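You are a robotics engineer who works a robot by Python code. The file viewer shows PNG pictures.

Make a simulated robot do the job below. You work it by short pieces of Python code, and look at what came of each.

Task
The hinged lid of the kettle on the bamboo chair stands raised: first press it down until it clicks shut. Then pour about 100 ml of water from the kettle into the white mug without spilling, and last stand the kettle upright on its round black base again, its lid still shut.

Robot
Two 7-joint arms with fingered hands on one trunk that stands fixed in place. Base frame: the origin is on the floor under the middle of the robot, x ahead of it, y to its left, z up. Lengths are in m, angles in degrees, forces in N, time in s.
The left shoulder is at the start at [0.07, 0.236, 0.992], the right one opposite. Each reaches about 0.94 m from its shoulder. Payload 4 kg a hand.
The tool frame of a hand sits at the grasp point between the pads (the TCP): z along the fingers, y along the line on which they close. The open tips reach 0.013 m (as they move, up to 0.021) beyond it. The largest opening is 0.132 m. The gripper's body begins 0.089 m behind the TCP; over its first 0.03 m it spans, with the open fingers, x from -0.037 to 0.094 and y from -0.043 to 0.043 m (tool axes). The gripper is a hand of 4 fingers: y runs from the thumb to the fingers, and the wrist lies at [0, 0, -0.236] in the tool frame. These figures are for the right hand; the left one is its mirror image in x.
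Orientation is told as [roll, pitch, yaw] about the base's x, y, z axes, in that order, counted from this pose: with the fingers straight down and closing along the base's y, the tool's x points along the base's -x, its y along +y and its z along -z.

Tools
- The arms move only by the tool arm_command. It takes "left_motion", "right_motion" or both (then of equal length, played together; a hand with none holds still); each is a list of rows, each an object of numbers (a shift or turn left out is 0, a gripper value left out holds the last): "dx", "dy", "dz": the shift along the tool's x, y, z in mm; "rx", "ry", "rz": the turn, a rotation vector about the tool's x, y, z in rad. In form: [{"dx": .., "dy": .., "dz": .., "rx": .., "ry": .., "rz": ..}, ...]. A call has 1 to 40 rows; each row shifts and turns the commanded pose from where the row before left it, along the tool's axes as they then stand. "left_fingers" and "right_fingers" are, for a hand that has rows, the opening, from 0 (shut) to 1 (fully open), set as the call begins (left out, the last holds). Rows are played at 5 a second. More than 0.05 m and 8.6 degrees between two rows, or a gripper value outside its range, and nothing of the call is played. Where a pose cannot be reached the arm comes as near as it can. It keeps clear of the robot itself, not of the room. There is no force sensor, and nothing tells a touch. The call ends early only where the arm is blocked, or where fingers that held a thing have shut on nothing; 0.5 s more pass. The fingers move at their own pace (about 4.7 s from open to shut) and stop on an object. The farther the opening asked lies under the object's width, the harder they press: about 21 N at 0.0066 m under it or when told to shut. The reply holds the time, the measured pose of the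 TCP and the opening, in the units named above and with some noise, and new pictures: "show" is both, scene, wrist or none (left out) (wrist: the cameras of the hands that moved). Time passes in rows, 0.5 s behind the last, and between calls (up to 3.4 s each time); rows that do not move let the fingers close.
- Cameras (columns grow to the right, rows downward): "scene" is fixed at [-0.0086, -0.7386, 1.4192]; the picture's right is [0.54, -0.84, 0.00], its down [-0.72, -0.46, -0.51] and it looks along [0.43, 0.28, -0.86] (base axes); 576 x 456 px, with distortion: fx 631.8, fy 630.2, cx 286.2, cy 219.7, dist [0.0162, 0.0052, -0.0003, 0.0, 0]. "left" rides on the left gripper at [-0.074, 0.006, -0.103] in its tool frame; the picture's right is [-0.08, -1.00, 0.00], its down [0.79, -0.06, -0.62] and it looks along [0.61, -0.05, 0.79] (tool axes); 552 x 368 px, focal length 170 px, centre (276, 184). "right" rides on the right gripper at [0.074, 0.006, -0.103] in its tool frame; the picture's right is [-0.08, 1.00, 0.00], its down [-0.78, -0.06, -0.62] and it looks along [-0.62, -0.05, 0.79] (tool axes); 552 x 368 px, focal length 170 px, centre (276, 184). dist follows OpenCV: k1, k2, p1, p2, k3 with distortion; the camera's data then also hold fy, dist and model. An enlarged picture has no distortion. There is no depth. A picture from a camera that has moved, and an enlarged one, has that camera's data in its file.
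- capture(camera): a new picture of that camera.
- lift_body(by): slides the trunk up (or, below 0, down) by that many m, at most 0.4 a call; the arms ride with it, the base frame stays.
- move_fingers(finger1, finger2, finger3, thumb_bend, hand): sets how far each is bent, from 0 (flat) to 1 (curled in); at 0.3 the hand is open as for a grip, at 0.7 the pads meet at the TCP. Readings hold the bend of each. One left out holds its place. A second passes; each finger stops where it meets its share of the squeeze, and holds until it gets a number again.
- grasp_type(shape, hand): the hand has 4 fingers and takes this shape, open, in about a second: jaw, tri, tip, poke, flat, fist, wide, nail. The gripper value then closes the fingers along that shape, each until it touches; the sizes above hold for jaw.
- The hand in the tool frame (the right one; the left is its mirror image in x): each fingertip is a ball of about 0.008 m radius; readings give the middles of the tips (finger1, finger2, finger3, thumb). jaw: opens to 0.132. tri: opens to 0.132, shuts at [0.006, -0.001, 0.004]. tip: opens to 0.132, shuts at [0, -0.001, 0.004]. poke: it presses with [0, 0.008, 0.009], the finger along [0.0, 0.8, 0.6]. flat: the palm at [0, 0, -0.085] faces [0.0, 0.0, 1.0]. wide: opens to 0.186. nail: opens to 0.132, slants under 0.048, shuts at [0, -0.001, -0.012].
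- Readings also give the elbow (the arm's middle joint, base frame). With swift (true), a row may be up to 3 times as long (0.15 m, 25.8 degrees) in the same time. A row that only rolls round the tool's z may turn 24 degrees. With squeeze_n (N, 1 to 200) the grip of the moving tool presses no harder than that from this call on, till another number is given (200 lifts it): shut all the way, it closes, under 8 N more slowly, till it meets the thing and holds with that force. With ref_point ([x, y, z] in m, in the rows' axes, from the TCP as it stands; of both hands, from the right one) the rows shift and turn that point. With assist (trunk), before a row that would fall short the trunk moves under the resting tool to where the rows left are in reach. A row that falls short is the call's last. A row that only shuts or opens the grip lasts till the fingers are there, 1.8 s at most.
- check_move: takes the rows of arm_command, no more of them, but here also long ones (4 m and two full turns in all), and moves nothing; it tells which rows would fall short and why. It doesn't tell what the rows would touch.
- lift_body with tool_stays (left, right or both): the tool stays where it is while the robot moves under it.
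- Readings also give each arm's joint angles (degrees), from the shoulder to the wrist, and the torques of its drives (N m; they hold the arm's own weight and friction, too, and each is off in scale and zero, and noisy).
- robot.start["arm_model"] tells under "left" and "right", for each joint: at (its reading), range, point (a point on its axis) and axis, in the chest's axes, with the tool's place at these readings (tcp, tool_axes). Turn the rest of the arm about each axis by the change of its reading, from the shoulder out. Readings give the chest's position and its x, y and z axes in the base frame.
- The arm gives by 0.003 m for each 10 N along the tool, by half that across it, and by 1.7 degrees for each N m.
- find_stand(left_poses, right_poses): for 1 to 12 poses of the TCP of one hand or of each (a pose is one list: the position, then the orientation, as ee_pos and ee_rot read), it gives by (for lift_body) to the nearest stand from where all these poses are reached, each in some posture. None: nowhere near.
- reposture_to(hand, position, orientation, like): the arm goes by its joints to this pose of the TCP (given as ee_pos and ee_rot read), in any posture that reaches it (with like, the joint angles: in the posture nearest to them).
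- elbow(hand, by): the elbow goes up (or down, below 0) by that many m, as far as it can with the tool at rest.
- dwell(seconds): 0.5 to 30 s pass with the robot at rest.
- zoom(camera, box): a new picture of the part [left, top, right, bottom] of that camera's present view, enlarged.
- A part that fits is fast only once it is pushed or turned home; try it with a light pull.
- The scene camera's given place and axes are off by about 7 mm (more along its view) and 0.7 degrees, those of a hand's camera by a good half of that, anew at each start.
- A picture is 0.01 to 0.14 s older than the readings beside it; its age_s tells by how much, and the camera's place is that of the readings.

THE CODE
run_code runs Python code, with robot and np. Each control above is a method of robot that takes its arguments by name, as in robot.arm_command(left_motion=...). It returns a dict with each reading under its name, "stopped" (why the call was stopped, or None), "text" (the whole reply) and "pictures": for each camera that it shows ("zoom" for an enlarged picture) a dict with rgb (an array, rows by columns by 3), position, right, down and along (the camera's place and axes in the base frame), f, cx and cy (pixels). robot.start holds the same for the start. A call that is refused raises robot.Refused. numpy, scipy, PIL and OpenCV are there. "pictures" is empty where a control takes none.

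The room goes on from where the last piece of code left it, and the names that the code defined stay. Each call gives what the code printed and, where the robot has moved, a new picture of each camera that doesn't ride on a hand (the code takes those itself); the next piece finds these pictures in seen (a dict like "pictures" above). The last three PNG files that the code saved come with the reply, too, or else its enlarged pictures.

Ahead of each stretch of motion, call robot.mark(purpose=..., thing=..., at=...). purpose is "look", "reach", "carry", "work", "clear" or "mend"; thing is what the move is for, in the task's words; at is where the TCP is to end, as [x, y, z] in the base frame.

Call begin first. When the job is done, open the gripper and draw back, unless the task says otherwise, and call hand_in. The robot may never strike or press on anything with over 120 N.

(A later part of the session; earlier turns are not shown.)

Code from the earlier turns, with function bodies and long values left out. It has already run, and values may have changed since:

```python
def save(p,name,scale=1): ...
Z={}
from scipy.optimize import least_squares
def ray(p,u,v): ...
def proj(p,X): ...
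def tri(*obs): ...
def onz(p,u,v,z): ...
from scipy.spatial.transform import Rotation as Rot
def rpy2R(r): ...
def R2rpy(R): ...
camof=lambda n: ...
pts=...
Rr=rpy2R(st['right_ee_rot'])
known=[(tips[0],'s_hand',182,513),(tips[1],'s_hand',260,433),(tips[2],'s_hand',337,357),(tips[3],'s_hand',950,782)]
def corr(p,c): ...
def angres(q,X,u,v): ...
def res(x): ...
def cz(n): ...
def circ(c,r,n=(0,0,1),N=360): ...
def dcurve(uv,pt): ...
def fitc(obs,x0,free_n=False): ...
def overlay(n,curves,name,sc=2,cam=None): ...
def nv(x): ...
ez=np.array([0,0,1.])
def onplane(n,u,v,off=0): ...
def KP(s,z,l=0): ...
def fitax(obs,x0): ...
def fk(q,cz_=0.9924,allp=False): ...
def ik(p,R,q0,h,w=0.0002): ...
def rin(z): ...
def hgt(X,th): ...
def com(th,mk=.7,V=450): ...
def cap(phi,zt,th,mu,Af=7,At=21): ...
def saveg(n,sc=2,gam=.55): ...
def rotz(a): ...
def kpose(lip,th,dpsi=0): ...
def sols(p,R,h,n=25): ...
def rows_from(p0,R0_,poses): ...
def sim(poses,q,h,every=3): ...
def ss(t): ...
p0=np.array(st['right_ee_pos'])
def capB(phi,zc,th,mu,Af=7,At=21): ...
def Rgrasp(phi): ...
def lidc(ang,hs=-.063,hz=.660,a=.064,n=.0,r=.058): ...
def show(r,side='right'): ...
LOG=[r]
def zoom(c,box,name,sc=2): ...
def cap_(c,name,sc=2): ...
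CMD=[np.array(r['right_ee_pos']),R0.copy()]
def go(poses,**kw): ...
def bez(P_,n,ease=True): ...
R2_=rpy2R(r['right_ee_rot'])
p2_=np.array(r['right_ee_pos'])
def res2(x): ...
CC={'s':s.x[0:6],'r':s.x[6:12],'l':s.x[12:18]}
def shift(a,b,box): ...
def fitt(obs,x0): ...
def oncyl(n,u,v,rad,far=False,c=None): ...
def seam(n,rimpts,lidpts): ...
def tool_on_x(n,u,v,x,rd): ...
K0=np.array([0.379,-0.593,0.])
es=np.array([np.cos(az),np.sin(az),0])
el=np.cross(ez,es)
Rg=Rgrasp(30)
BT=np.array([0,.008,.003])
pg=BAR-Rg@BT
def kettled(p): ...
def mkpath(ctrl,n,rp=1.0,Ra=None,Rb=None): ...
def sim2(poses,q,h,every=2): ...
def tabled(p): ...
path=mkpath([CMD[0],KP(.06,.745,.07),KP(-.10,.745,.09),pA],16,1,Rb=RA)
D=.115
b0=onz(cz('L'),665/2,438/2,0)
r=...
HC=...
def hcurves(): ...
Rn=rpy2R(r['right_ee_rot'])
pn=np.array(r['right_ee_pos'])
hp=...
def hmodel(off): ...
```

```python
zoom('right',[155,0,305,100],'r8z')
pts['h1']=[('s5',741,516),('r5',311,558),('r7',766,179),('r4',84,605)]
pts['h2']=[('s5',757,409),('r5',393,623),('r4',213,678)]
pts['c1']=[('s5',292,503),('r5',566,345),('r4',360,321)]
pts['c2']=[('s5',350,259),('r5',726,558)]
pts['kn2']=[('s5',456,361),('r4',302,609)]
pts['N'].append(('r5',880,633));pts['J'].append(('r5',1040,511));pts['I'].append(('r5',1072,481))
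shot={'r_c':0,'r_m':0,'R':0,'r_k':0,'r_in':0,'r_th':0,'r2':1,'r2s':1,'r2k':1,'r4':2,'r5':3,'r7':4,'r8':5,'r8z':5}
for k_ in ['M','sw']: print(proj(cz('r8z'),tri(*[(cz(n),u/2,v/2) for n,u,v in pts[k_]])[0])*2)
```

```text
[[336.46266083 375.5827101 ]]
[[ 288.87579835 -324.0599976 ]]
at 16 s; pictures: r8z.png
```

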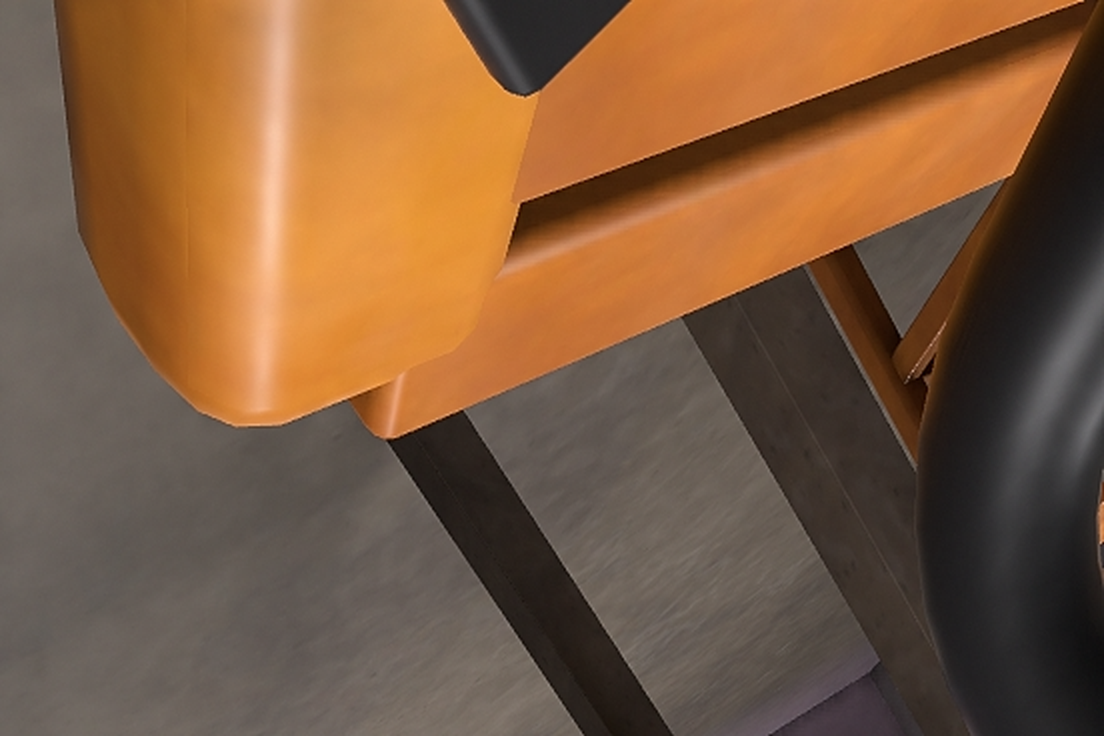

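```python
pts['M'].append(('r8z',390,434));pts['sw2']=[('s_h',549,773),('r8z',526,93)]
names=list(pts);NP=len(names)
X0=np.concatenate([tri(*[(cz(n),u/2,v/2) for n,u,v in pts[k_]])[0] for k_ in names])
known2=known+[(pn+Rn@np.array([-.023,.037,.005]),'s8',670,391),(pn+Rn@np.array([0,-.0395,.004]),'s8',768,607)]
def res3(x):
    C={'s':x[0:6],'r':x[6:12],'l':x[12:18]};SH=x[24:60].reshape(6,6);cache={}
    def cam(n):
        if n not in cache: cache[n]=corr(Z[n],C[camof(n)]+(SH[shot[n]] if n in shot else 0))
        return cache[n]
    rr=[]
    for i,k_ in enumerate(names):
        X=x[60+3*i:63+3*i]
        for n,u,v in pts[k_]:
            dist=np.linalg.norm(X-Z[n]['position']);sg=np.hypot(.0007/dist,1.0/Z[n]['f']*.7)
            rr+=list(angres(cam(n),X,u/2,v/2)/sg)
    for X,n,u,v in known2: rr+=list(angres(cam(n),X,u/2,v/2)/0.002)
    for j,(a,b,c) in enumerate([((393,296),(830,568),(682,91)),((412,134),(903,722),(722,206))]):
        t=x[18+3*j:21+3*j]
        rr+=list(angres(corr(Z['r_th'],C['r']),p0+Rr@t,a[0]/2,a[1]/2)/.008)+list(angres(cam('s_hand'),p0+Rr@t,b[0]/2,b[1]/2)/.001)+list(angres(cam('s2'),p2_+R2_@t,c[0]/2,c[1]/2)/.001)
    rr+=list(C['s']/np.array([.005,.005,.008,.007,.007,.007]))
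    for c in 'rl': rr+=list(C[c]/np.array([.003,.003,.004,.004,.004,.004]))
    rr+=list((SH/np.array([.0005]*3+[.0012]*3)).ravel())
    return np.array(rr)
s=least_squares(res3,np.concatenate([CC['s'],CC['r'],CC['l'],[.0115,-.0575,-.049,.01,-.071,-.0185],np.zeros(36),X0]),x_scale=.01,max_nfev=8)
print(s.cost,len(s.fun),np.abs(s.fun).max());print(s.x[:18].reshape(3,6).round(4),s.x[18:24].round(4));print(s.x[24:60].reshape(6,6).round(4))
CCold=CC;CC={'s':s.x[0:6],'r':s.x[6:12],'l':s.x[12:18]}
W={k_:s.x[60+3*i:63+3*i] for i,k_ in enumerate(names)}
for k_ in names:
    if k_ in 'ACJM' or len(k_)>1: print(k_,W[k_].round(4))
for off in (0,.001,.002,.003,.004,.005):
    H=hmodel(off);C=np.array([KP(a,b,off) for a,b in H])
    print(off,[round(float(dcurve(proj(cz(n),C)*2,np.array(p))),1) for n,p in [('r7',(700,157)),('r7',(640,184)),('r7',(560,105)),('r8',(610,60)),('r8',(586,135)),('r8',(625,228))]])
for nm,X in dict(hinge=(W['h1']+W['h2'])/2,chord=(W['c1']+W['c2'])/2,knob=W['kn2'],knobopen=W['knob'],spout=np.mean([W['V%d'%i] for i in range(0,16,2)],0)).items(): print(nm,((X-K0)@es).round(4),((X-K0)@el).round(4),X[2].round(4))
```

```text
40.62528858419104 354 1.9412674687285068
[[ 0.0061 -0.0097 -0.0017 -0.0056  0.0112  0.0005]
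 [ 0.0013  0.0005 -0.0039  0.0026  0.0011  0.0038]
 [ 0.0014  0.002  -0.0001  0.0011 -0.0014  0.0052]] [ 0.0123 -0.0574 -0.0507  0.0114 -0.0715 -0.0199]
[[ 0.0001 -0.     -0.0003  0.0004  0.0005 -0.0003]
 [ 0.0001  0.0002 -0.     -0.0006  0.0004  0.0003]
 [ 0.0003 -0.0003  0.0004  0.0004  0.0005  0.0005]
 [-0.0006 -0.0002 -0.0002  0.0001 -0.0012  0.0001]
 [ 0.      0.0002  0.0001 -0.0001 -0.      0.0001]
 [-0.0003 -0.     -0.0001  0.0002 -0.0004 -0.0002]]
A [ 0.4597 -0.276   0.4171]
C [ 0.2328 -0.4765  0.4158]
J [ 0.5706 -0.4032  0.4191]
M [ 0.4855 -0.7899  0.4167]
V0 [ 0.3325 -0.5198  0.6482]
V2 [ 0.3395 -0.5077  0.6417]
V4 [ 0.3534 -0.5026  0.6412]
V6 [ 0.3662 -0.507   0.6465]
V8 [ 0.3708 -0.5189  0.654 ]
V10 [ 0.3624 -0.5321  0.6632]
V12 [ 0.3487 -0.5365  0.6628]
V14 [ 0.3373 -0.5312  0.6545]
knob [ 0.4006 -0.6609  0.7434]
sw [ 0.3421 -0.7127  0.4579]
h1 [ 0.3841 -0.6543  0.6683]
h2 [ 0.411  -0.6444  0.6674]
c1 [ 0.3298 -0.5634  0.6669]
c2 [ 0.3949 -0.5405  0.6663]
kn2 [ 0.3711 -0.5823  0.691 ]
sw2 [ 0.365  -0.7174  0.4614]
0 [14.4, 7.6, 0.3, 14.7, 8.4, 2.3]
0.001 [9.4, 3.3, 0.2, 10.2, 6.3, 3.0]
0.002 [4.5, 1.1, 1.0, 5.5, 4.3, 3.6]
0.003 [0.4, 5.6, 1.5, 0.8, 2.1, 4.2]
0.004 [5.3, 9.8, 2.3, 3.9, 0.0, 4.8]
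0.005 [10.6, 13.3, 2.8, 9.0, 2.2, 5.5]
hinge -0.0593 0.0015 0.6678
chord 0.0443 0.0018 0.6666
knob 0.0127 0.0038 0.691
knobopen -0.0713 0.0025 0.7434
spout 0.0785 0.0013 0.6515
at 16 s; pictures: none, as the robot has not moved
```

```python
K0=K0+el*.0022;LIP=np.array([.095,0,.641]);HC=hmodel(0);print(HC[6:9])
mug=fitc([('s_m',2,[(220,355),(470,143),(742,365),(490,578)]),('r_m',2,[(240,517),(320,446),(401,515),(322,586)]),('l_m',2,[(426,440),(497,515),(724,280),(650,204)]),('r5',2,[(849,610),(915,566),(987,615),(920,663)])],[.57,-.486,.512,.04])
BAR=KP(np.interp(.56,HC[8:5:-1,1],HC[8:5:-1,0]),.56);pg=BAR-Rg@BT;ppre=pg+el*.032
CMD[0]=CMD[0]+[-.003,-.0005,.0015]
robot.mark(purpose='reach',thing='handle of the kettle',at=pg.tolist())
r=robot.move_fingers(finger1=.61,finger2=.52,finger3=.43,thumb_bend=.60,hand='right');show(r)
r=go(mkpath([CMD[0],CMD[0]*.4+ppre*.6+el*.006,ppre],7,.9))
cap_('right','r9');zoom('scene',[320,250,470,400],'s9');overlay('r9',hcurves(),'r9.png')
```

```text
[[-0.1165  0.6022]
 [-0.1181  0.5737]
 [-0.1212  0.5228]]
[ 0.5699 -0.4866  0.514   0.04  ] [0.2 0.3 0.1 0.1 1.8 1.1 1.4 0.  3.7 0.3 2.5 0.6 2.8 4.6 0.6 2. ]
t 16.7 stopped None
  ee_pos [0.3501, -0.7462, 0.5617]
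  ee_rot [63.4, -57.1, -71.4]
  finger_gap 0.04
  bend [0.61, 0.52, 0.43, 0.6]
  fingertips [[0.0225, 0.0229, 0.0052], [-0.0002, 0.0374, 0.0052], [-0.0232, 0.0525, 0.0059], [-0.0002, -0.0272, 0.0044]]
  joint angles [101.9, 134.5, -111.0, 96.8, -10.4, 28.7, 10.5]
  joint torques [-4.54, -5.73, 11.47, 2.26, 1.57, 0.43, -0.04]
  elbow [-0.1476, -0.5043, 0.7096]
  chest [0.0006, -0.0021, 0.7664]
t 18.4 stopped None
  ee_pos [0.3872, -0.7226, 0.5566]
  ee_rot [90.1, -59.8, -70.3]
  finger_gap 0.0395
  bend [0.61, 0.52, 0.43, 0.6]
  fingertips [[0.0225, 0.0229, 0.0052], [-0.0002, 0.0374, 0.0052], [-0.0231, 0.0536, 0.0047], [0.0009, -0.0256, 0.0039]]
  joint angles [118.9, 121.7, -127.9, 71.5, -4.8, 64.6, 6.5]
  joint torques [-1.75, -12.04, 10.29, 2.73, 1.1, 0.49, 0.0]
  elbow [-0.0624, -0.5462, 0.6695]
  chest [0.001, -0.0024, 0.7664]
  err mm [0.8 1.4 0.6] deg [0.21 0.02 0.09]
at 18 s; pictures: scene, s9.png, r9.png
```

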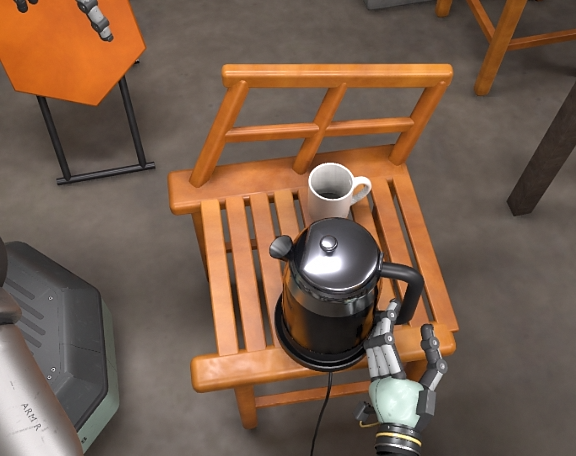

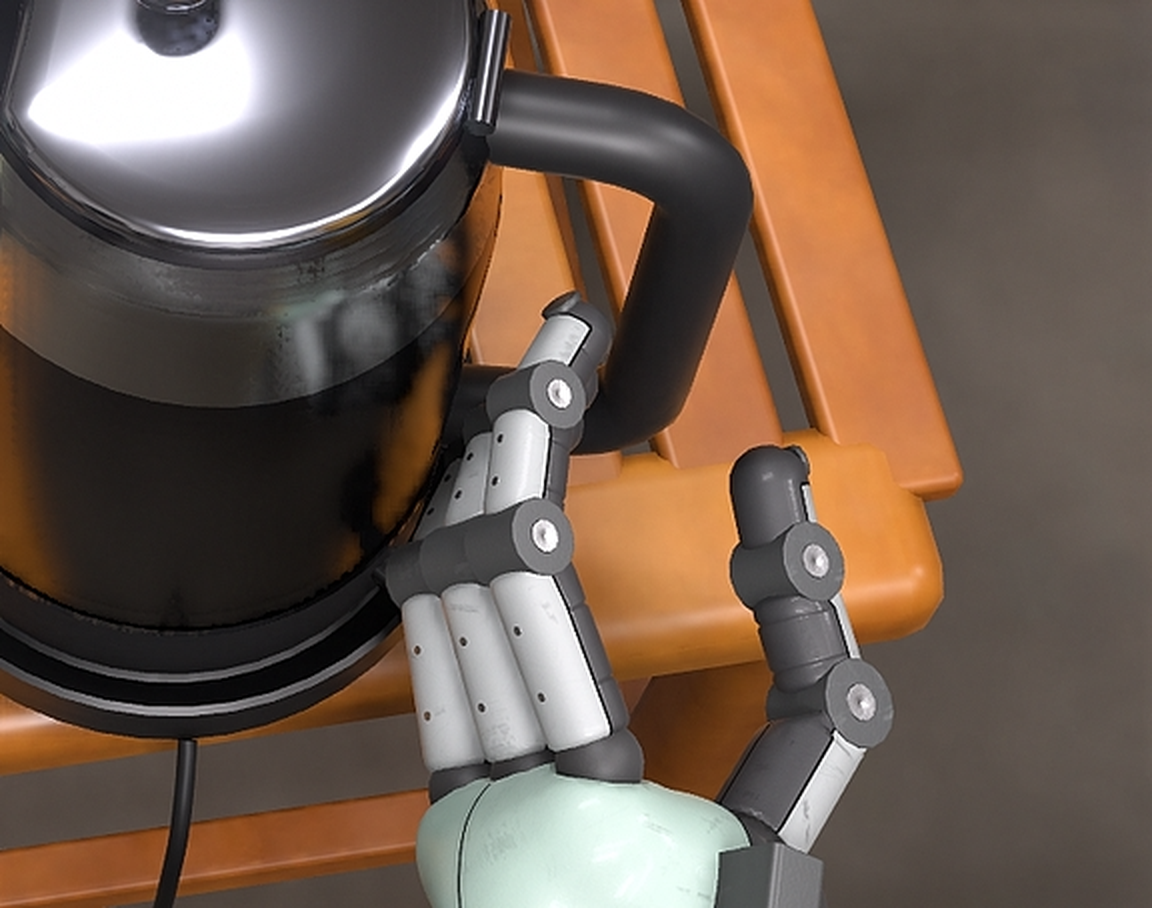

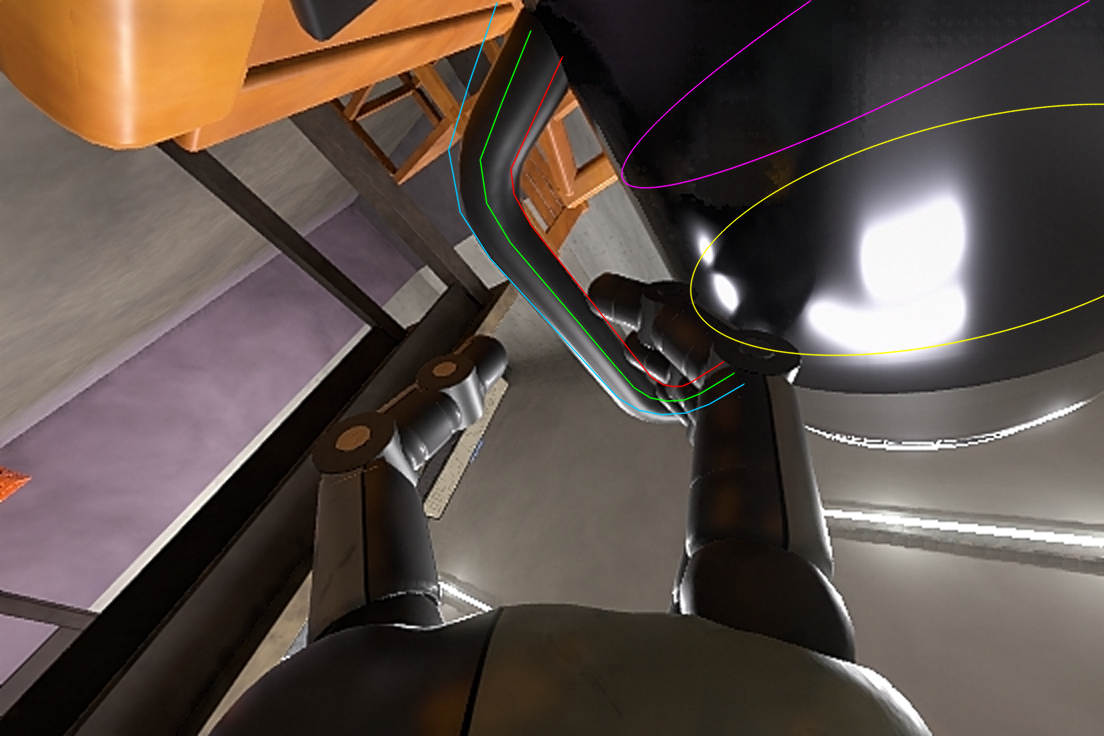

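```python
pip=tool_on_x('r9',757,351,.0335,r);print('PIP',pip,'DIP',tool_on_x('r9',668,289,.0325,r),'thumb DIP',tool_on_x('r9',445,370,.011,r))
BT=np.array([0,.008,-.003]);pg=BAR-Rg@BT-es*.002
X=pg+Rg@pip-K0;print('PIP radial',np.hypot(*X[:2]))
robot.mark(purpose='reach',thing='handle of the kettle',at=pg.tolist())
r=go([(x,Rg) for x in bez([CMD[0],pg],5)])
zoom('right',[190,70,420,240],'r10');zoom('scene',[320,250,470,400],'s10');print(shift('s9','s10',[225,2,300,85]))
```

```text
PIP [ 0.0335  0.0439 -0.0543] DIP [ 0.0325  0.0352 -0.0225] thumb DIP [ 0.011  -0.0324 -0.0241]
PIP radial 0.08929968053679384
t 20.0 stopped None
  ee_pos [0.4233, -0.7118, 0.5542]
  ee_rot [90.1, -60.2, -70.5]
  finger_gap 0.0395
  bend [0.61, 0.52, 0.43, 0.6]
  fingertips [[0.0225, 0.0229, 0.0052], [-0.0002, 0.0374, 0.0052], [-0.0231, 0.0536, 0.0047], [0.0009, -0.0256, 0.0039]]
  joint angles [123.1, 119.5, -131.5, 72.4, -4.5, 60.5, 6.5]
  joint torques [0.03, -14.16, 10.4, 3.18, 1.06, 0.42, 0.01]
  elbow [-0.0425, -0.5497, 0.6707]
  chest [0.0009, -0.0023, 0.7664]
  err mm [ 0.4  1.3 -1.8] deg [-0.17 -0.11 -0.11]
(array([ 0.  , -0.04]), 0.997)
at 20 s; pictures: scene, r10.png, s10.png
```

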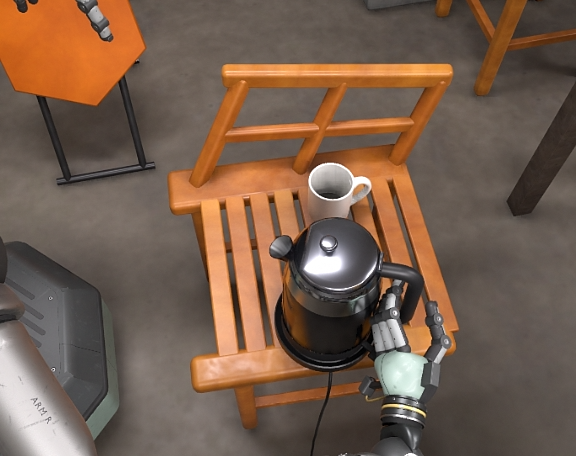

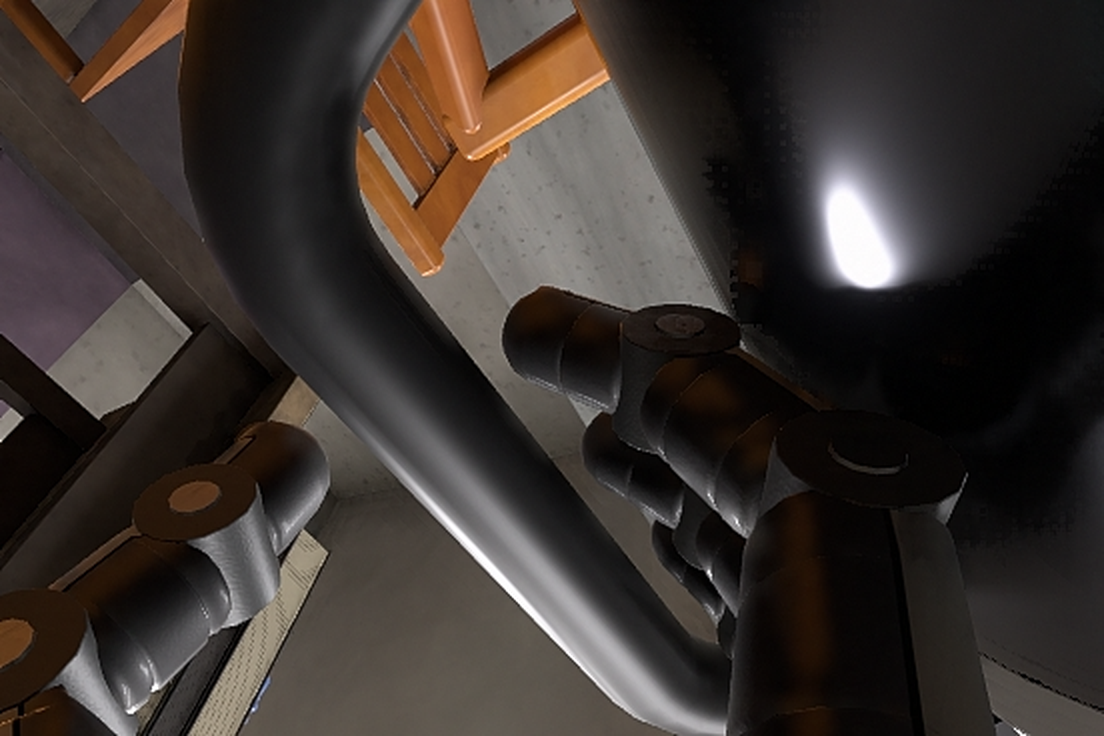

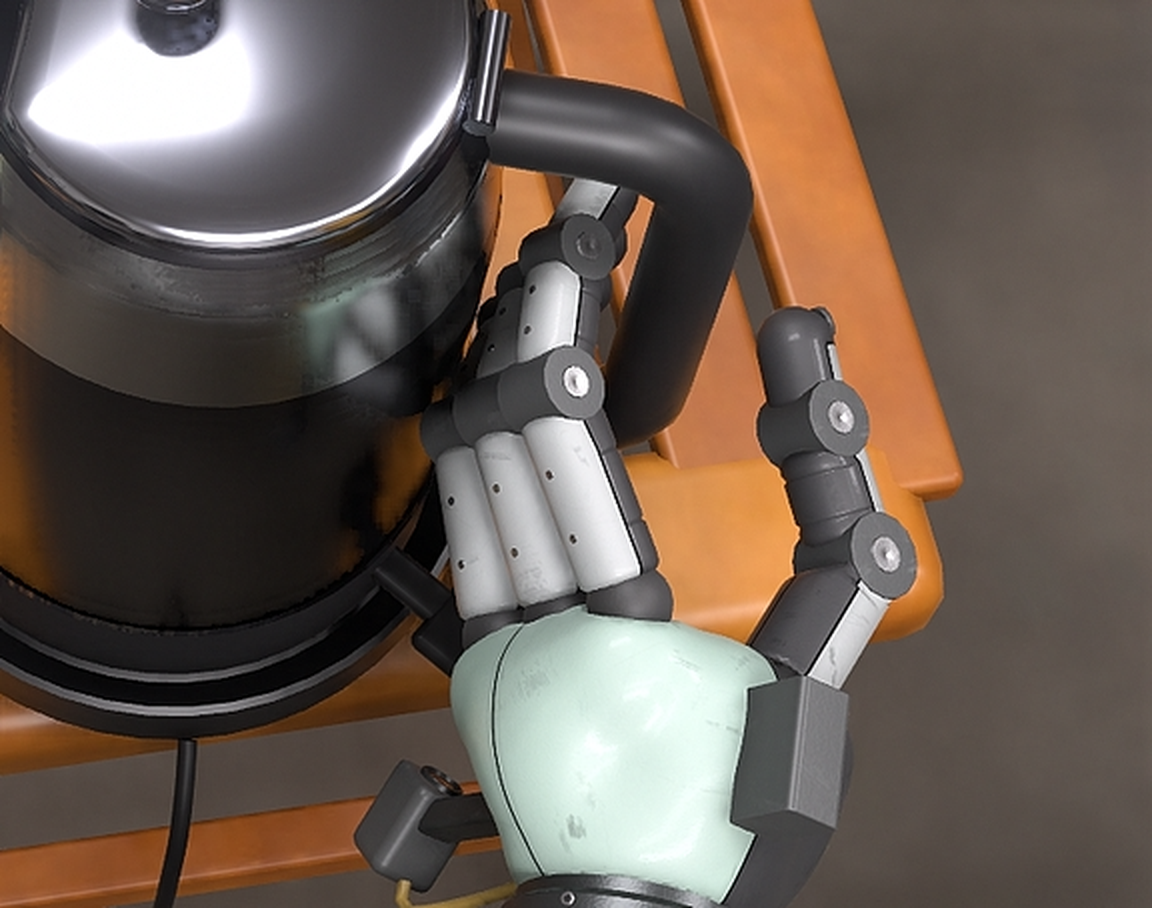

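```python
zoom('scene',[260,200,440,385],'sK0');cap_('left','lK0');cap_('right','rK0');r_open=r
robot.mark(purpose='reach',thing='handle of the kettle',at=pg.tolist())
r=robot.move_fingers(finger1=.76,finger2=.70,finger3=.62,thumb_bend=.78,hand='right');show(r)
zoom('right',[190,70,420,240],'r11');zoom('scene',[320,250,470,400],'s11');print(shift('s9','s11',[225,2,300,85]))
```

```text
t 21.3 stopped None
  ee_pos [0.4255, -0.7121, 0.5572]
  ee_rot [90.0, -60.4, -70.4]
  finger_gap 0.0087
  bend [0.72, 0.64, 0.55, 0.74]
  fingertips [[0.0232, 0.0055, 0.0001], [-0.0002, 0.0172, 0.0077], [-0.023, 0.0345, 0.0044], [-0.0003, -0.0012, -0.0006]]
  joint angles [123.2, 119.4, -131.6, 72.4, -4.3, 60.4, 6.3]
  joint torques [-0.28, -12.84, 9.98, 2.62, 1.06, 0.92, 0.12]
  elbow [-0.0448, -0.548, 0.6694]
  chest [0.0013, -0.002, 0.7671]
(array([ 1.77, 18.16]), 0.794)
at 21 s; pictures: scene, rK0.png, r11.png, s11.png
```

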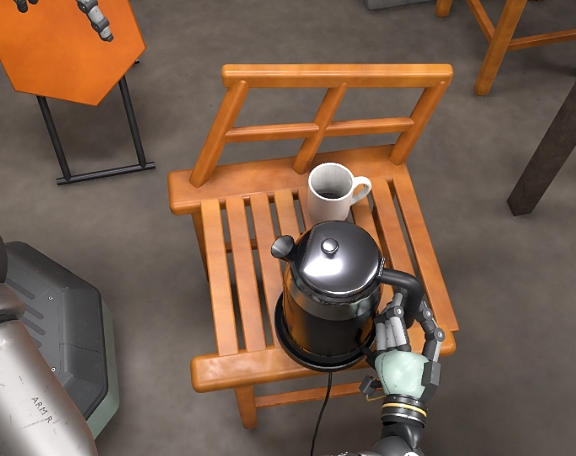

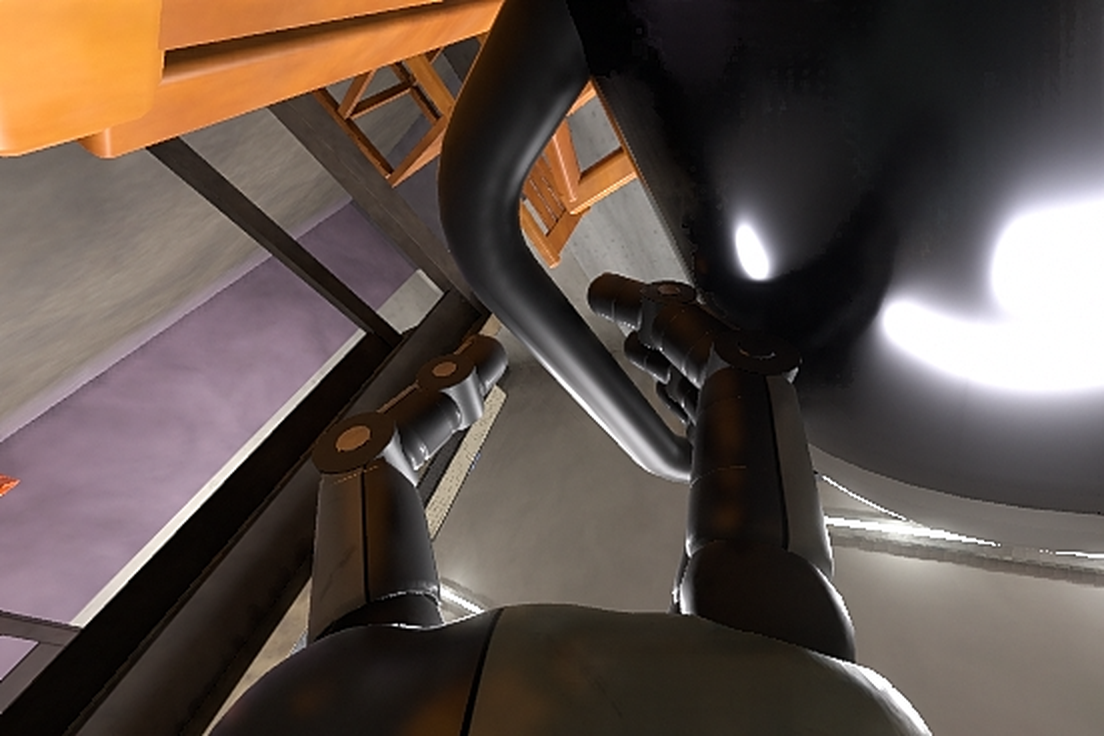

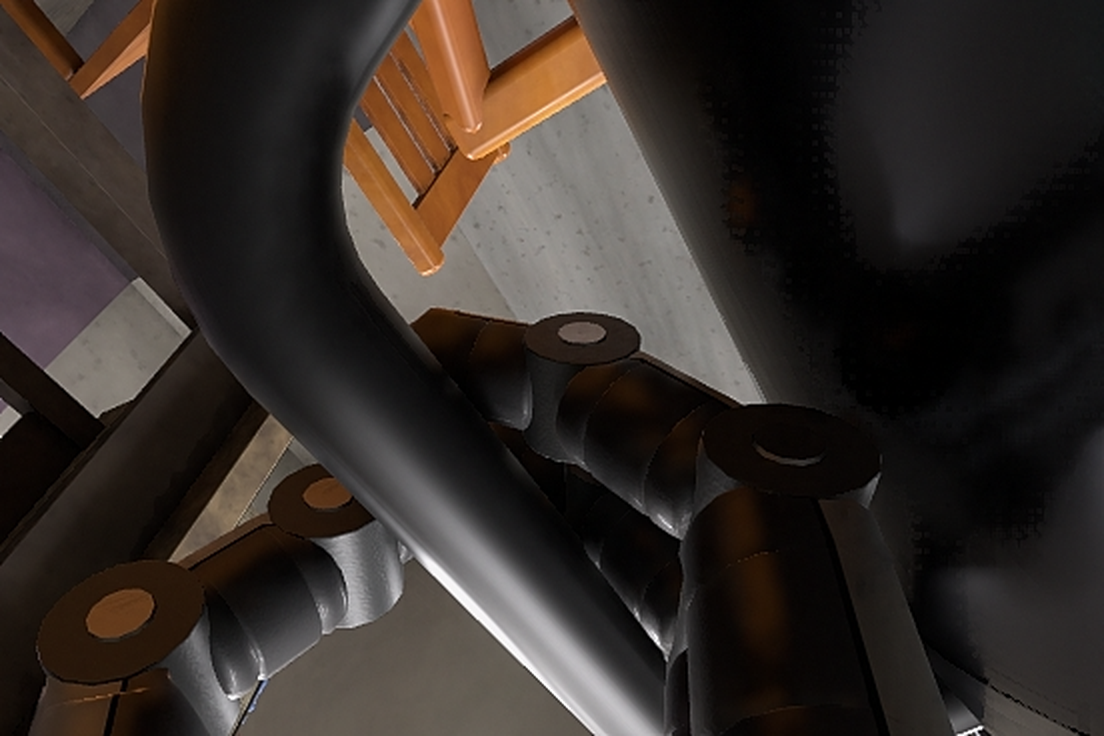

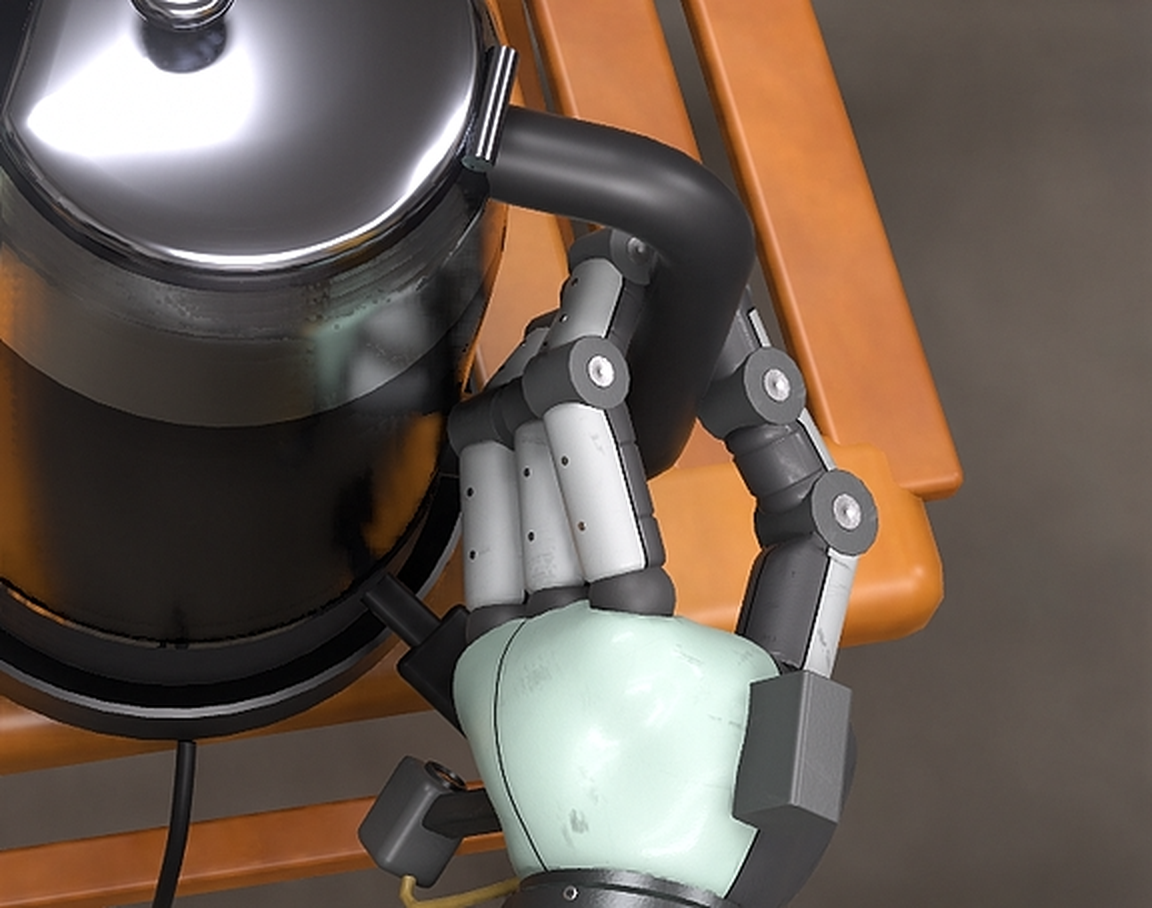

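```python
r=robot.dwell(seconds=0.5);show(r);print(r['text'][:300])
zoom('right',[190,70,420,240],'r12');saveg('r12');zoom('scene',[320,250,470,400],'s12');print(shift('s11','s12',[225,15,300,100]));zoom('scene',[260,200,440,385],'sK1')
```

```text
t 21.8 stopped None
  ee_pos [0.4255, -0.7109, 0.5567]
  ee_rot [90.3, -60.6, -70.7]
  finger_gap 0.0081
  bend [0.73, 0.66, 0.56, 0.74]
  fingertips [[0.0231, 0.0038, -0.001], [-0.0006, 0.014, 0.007], [-0.023, 0.0308, 0.0055], [-0.0003, -0.0012, -0.0006]]
  joint angles [123.2, 119.4, -131.6, 72.5, -4.3, 60.3, 6.2]
  joint torques [0.03, -11.96, 9.75, 2.07, 0.99, 0.5, 0.14]
  elbow [-0.044, -0.5492, 0.6705]
  chest [0.0012, -0.0018, 0.7671]
time: 21.8
left_ee_pos: [0.4824, -0.0415, 0.7318]
left_ee_rot: [0.1, 0.1, 0.0]
left_finger_gap: 0.1318
left_shape: jaw
left_bend: [0.3, 0.3, 0.3, 0.3]
left_fingertips: [[-0.0228, 0.0741, 0.0057], [-0.0008, 0.0739, 0.005], [0.0242, 0.0742, 0.0047], [0.0001, -0.0765, 0.0039]]
left_joint angles: [137.4
(array([0.62, 1.05]), 0.994)
at 22 s; pictures: scene, r12.png, s12.png, sK1.png
```

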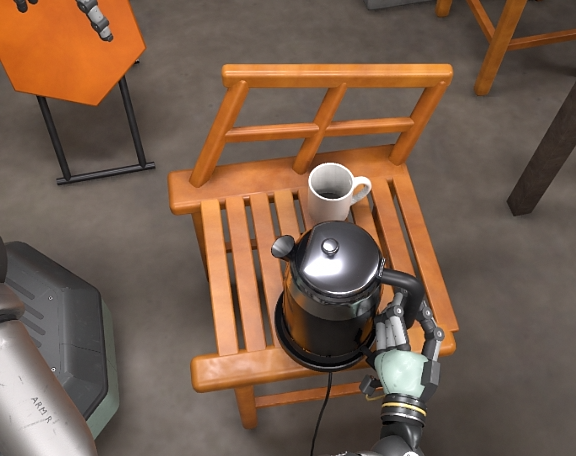

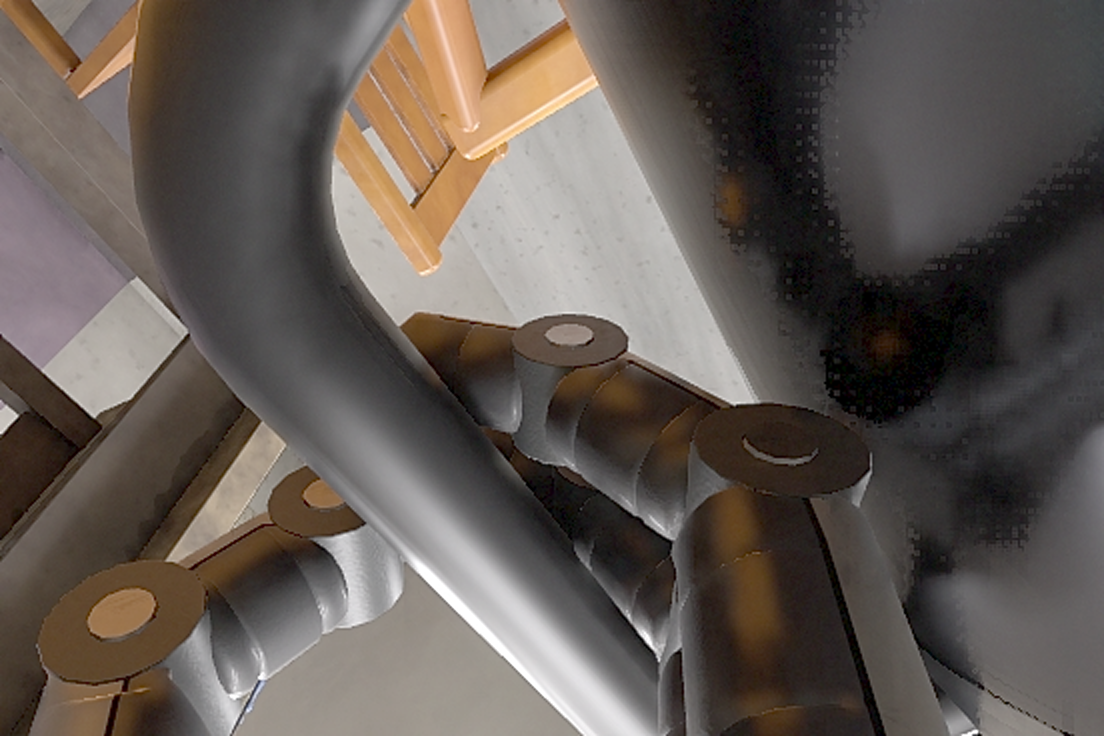

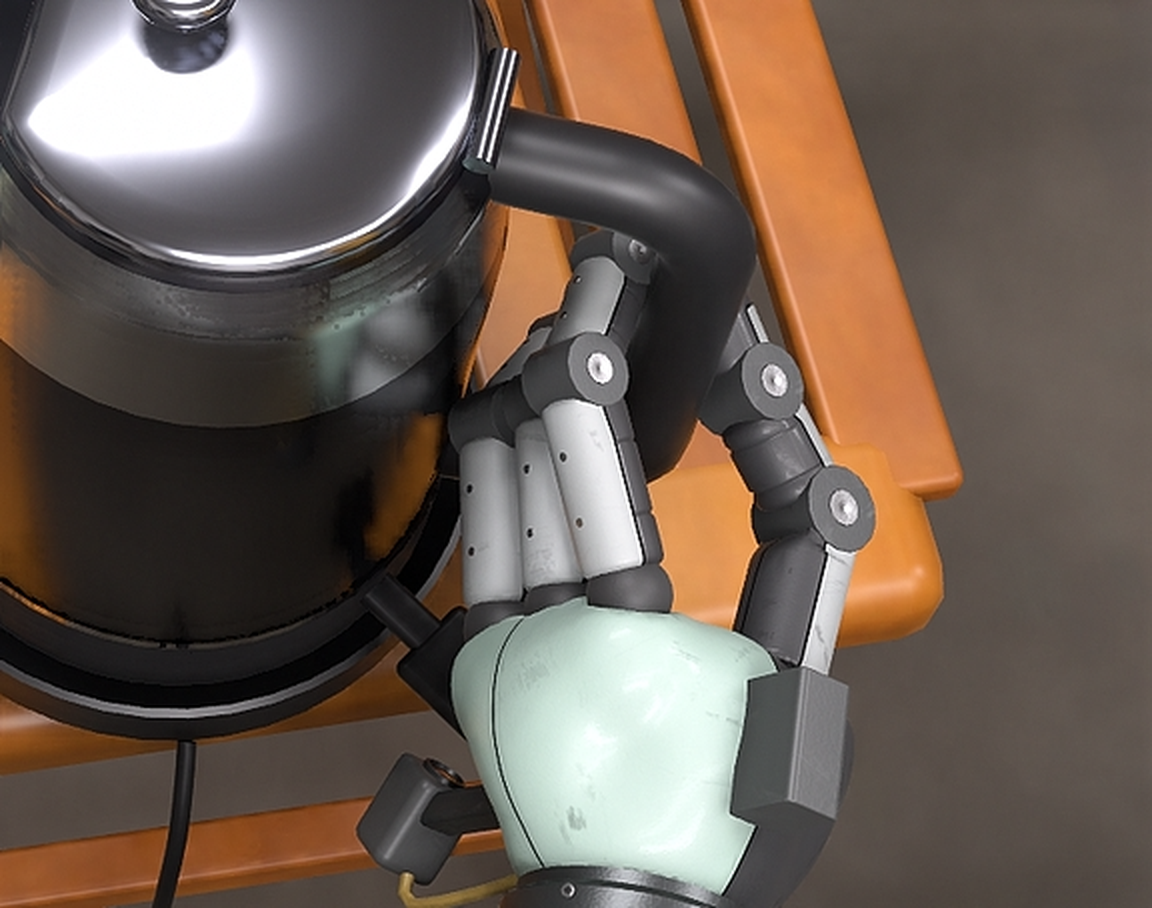

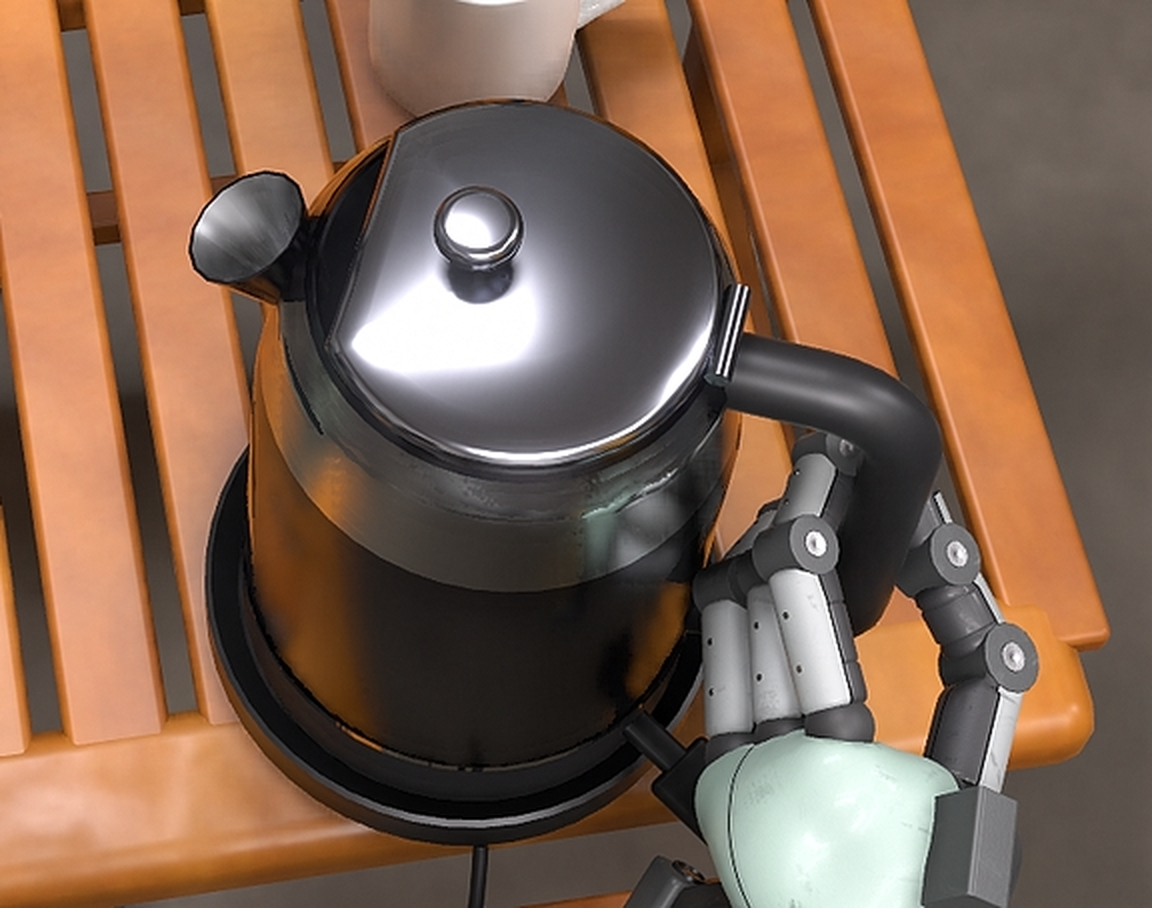

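```python
r_grip=r;a=CMD[0].copy()
def Rt(th): return Rot.from_rotvec(el*np.radians(th)).as_matrix()
poses=[(a+ez*.04*t,Rt(-3*min(1,t*2))@Rg) for t in (.06,.18,.34,.52,.7,.87,1)]
robot.mark(purpose='carry',thing='kettle',at=poses[-1][0].tolist())
r=go(poses)
zoom('right',[190,70,420,240],'r13');saveg('r13');cap_('left','l13');zoom('scene',[260,180,460,385],'s13')
```

```text
t 23.7 stopped None
  ee_pos [0.4239, -0.7134, 0.5959]
  ee_rot [90.8, -58.0, -71.1]
  finger_gap 0.0116
  bend [0.78, 0.64, 0.59, 0.7]
  fingertips [[0.0236, -0.0057, -0.0061], [0.0005, 0.0155, 0.008], [-0.0236, 0.0259, 0.0046], [0.0, 0.006, -0.0006]]
  joint angles [118.2, 120.0, -123.0, 76.2, -7.2, 58.6, 10.2]
  joint torques [3.01, -14.92, 14.53, 3.2, 2.61, 0.96, 0.56]
  elbow [-0.056, -0.5504, 0.6816]
  chest [0.0013, -0.0034, 0.7663]
  err mm [ 1.  -0.3 -0.1] deg [-0.8  -0.74 -0.13]
at 24 s; pictures: scene, r13.png, l13.png, s13.png
```

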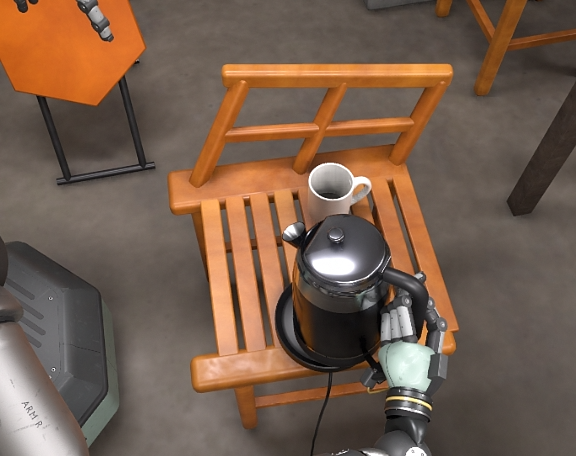

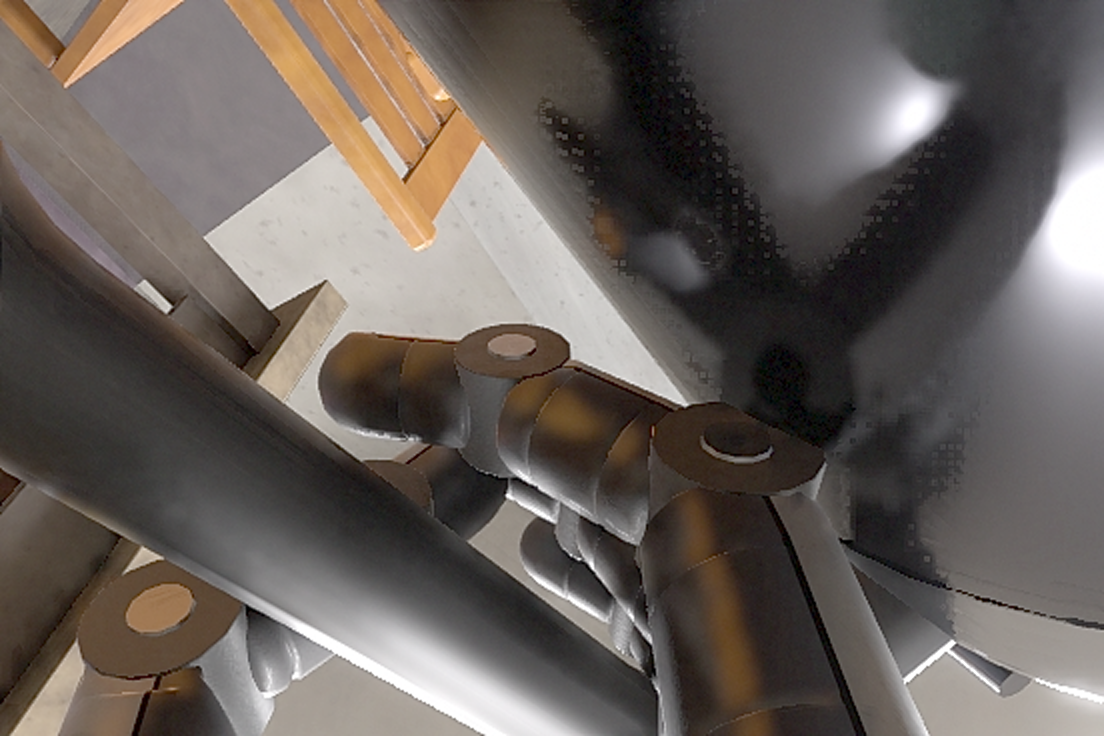

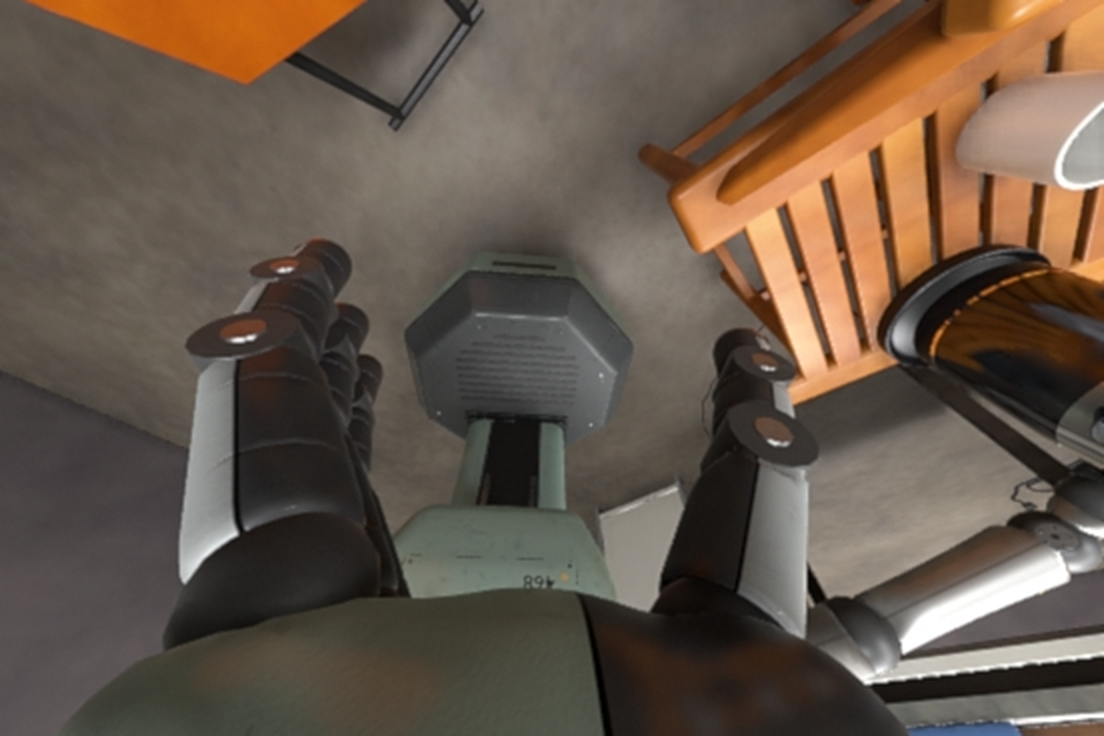

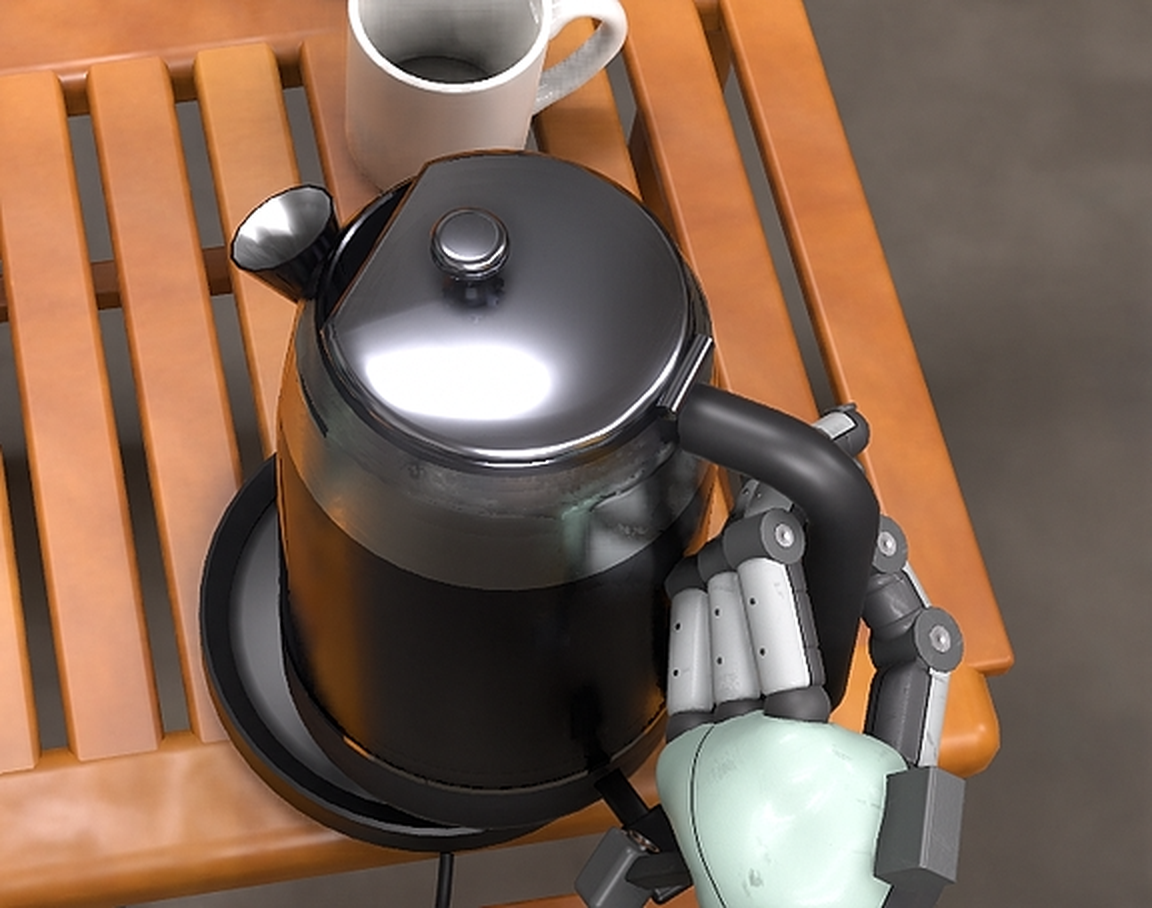

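```python
BK=np.stack([es,el,ez],1)   # kettle frame axes at the start
KM={k_:BK.T@(W[k_]-K0) for k_ in W if k_[0] in 'Vhcks'}
KM['sp']=np.mean([KM['V%d'%i] for i in range(0,16,2)],0)
sh=fitax([('s_k',2,[(510,623),(295,505),(670,550),(390,596)]),('l_k',2,[(442,420),(690,243),(560,295)]),('r5',2,[(510,192),(700,285),(620,222)])],[.6,.07])
bt=fitax([('s_k',2,[(470,790),(300,700),(390,775),(600,752)]),('l_k',2,[(274,335),(450,155),(340,220)]),('r5',2,[(640,96),(750,150),(812,260)])],[.46,.075])
base=fitc([('s_c',2,[(707,590),(900,787),(1096,630)]),('r_c',2,[(230,354),(414,540),(122,425),(345,400)]),('l_c',2,[(745,500),(950,305),(790,568),(830,360)]),('r5',2,[(650,51),(852,265),(790,125),(520,135)])],[.377,-.594,.437,.086])
cap_('right','r13f');saveg('r13f');zoom('left',[430,110,552,240],'l13z');saveg('l13z');zoom('scene',[340,330,440,410],'s13z');saveg('s13z')
```

```text
[0.6093 0.0663] [ 3.4  6.8  1.2  5.1 10.   6.6  0.1  7.3 16.7  4.2]
[0.4653 0.0703] [ 3.2  4.1  4.5  3.   4.6  5.2  4.8  8.5 10.   9. ]
[ 0.3768 -0.5952  0.4394  0.0857] [1.1 1.1 1.  4.5 2.1 0.3 2.  0.1 1.3 2.7 0.8 2.1 3.  8.7 1.7]
at 24 s; pictures: r13f.png, l13z.png, s13z.png
```

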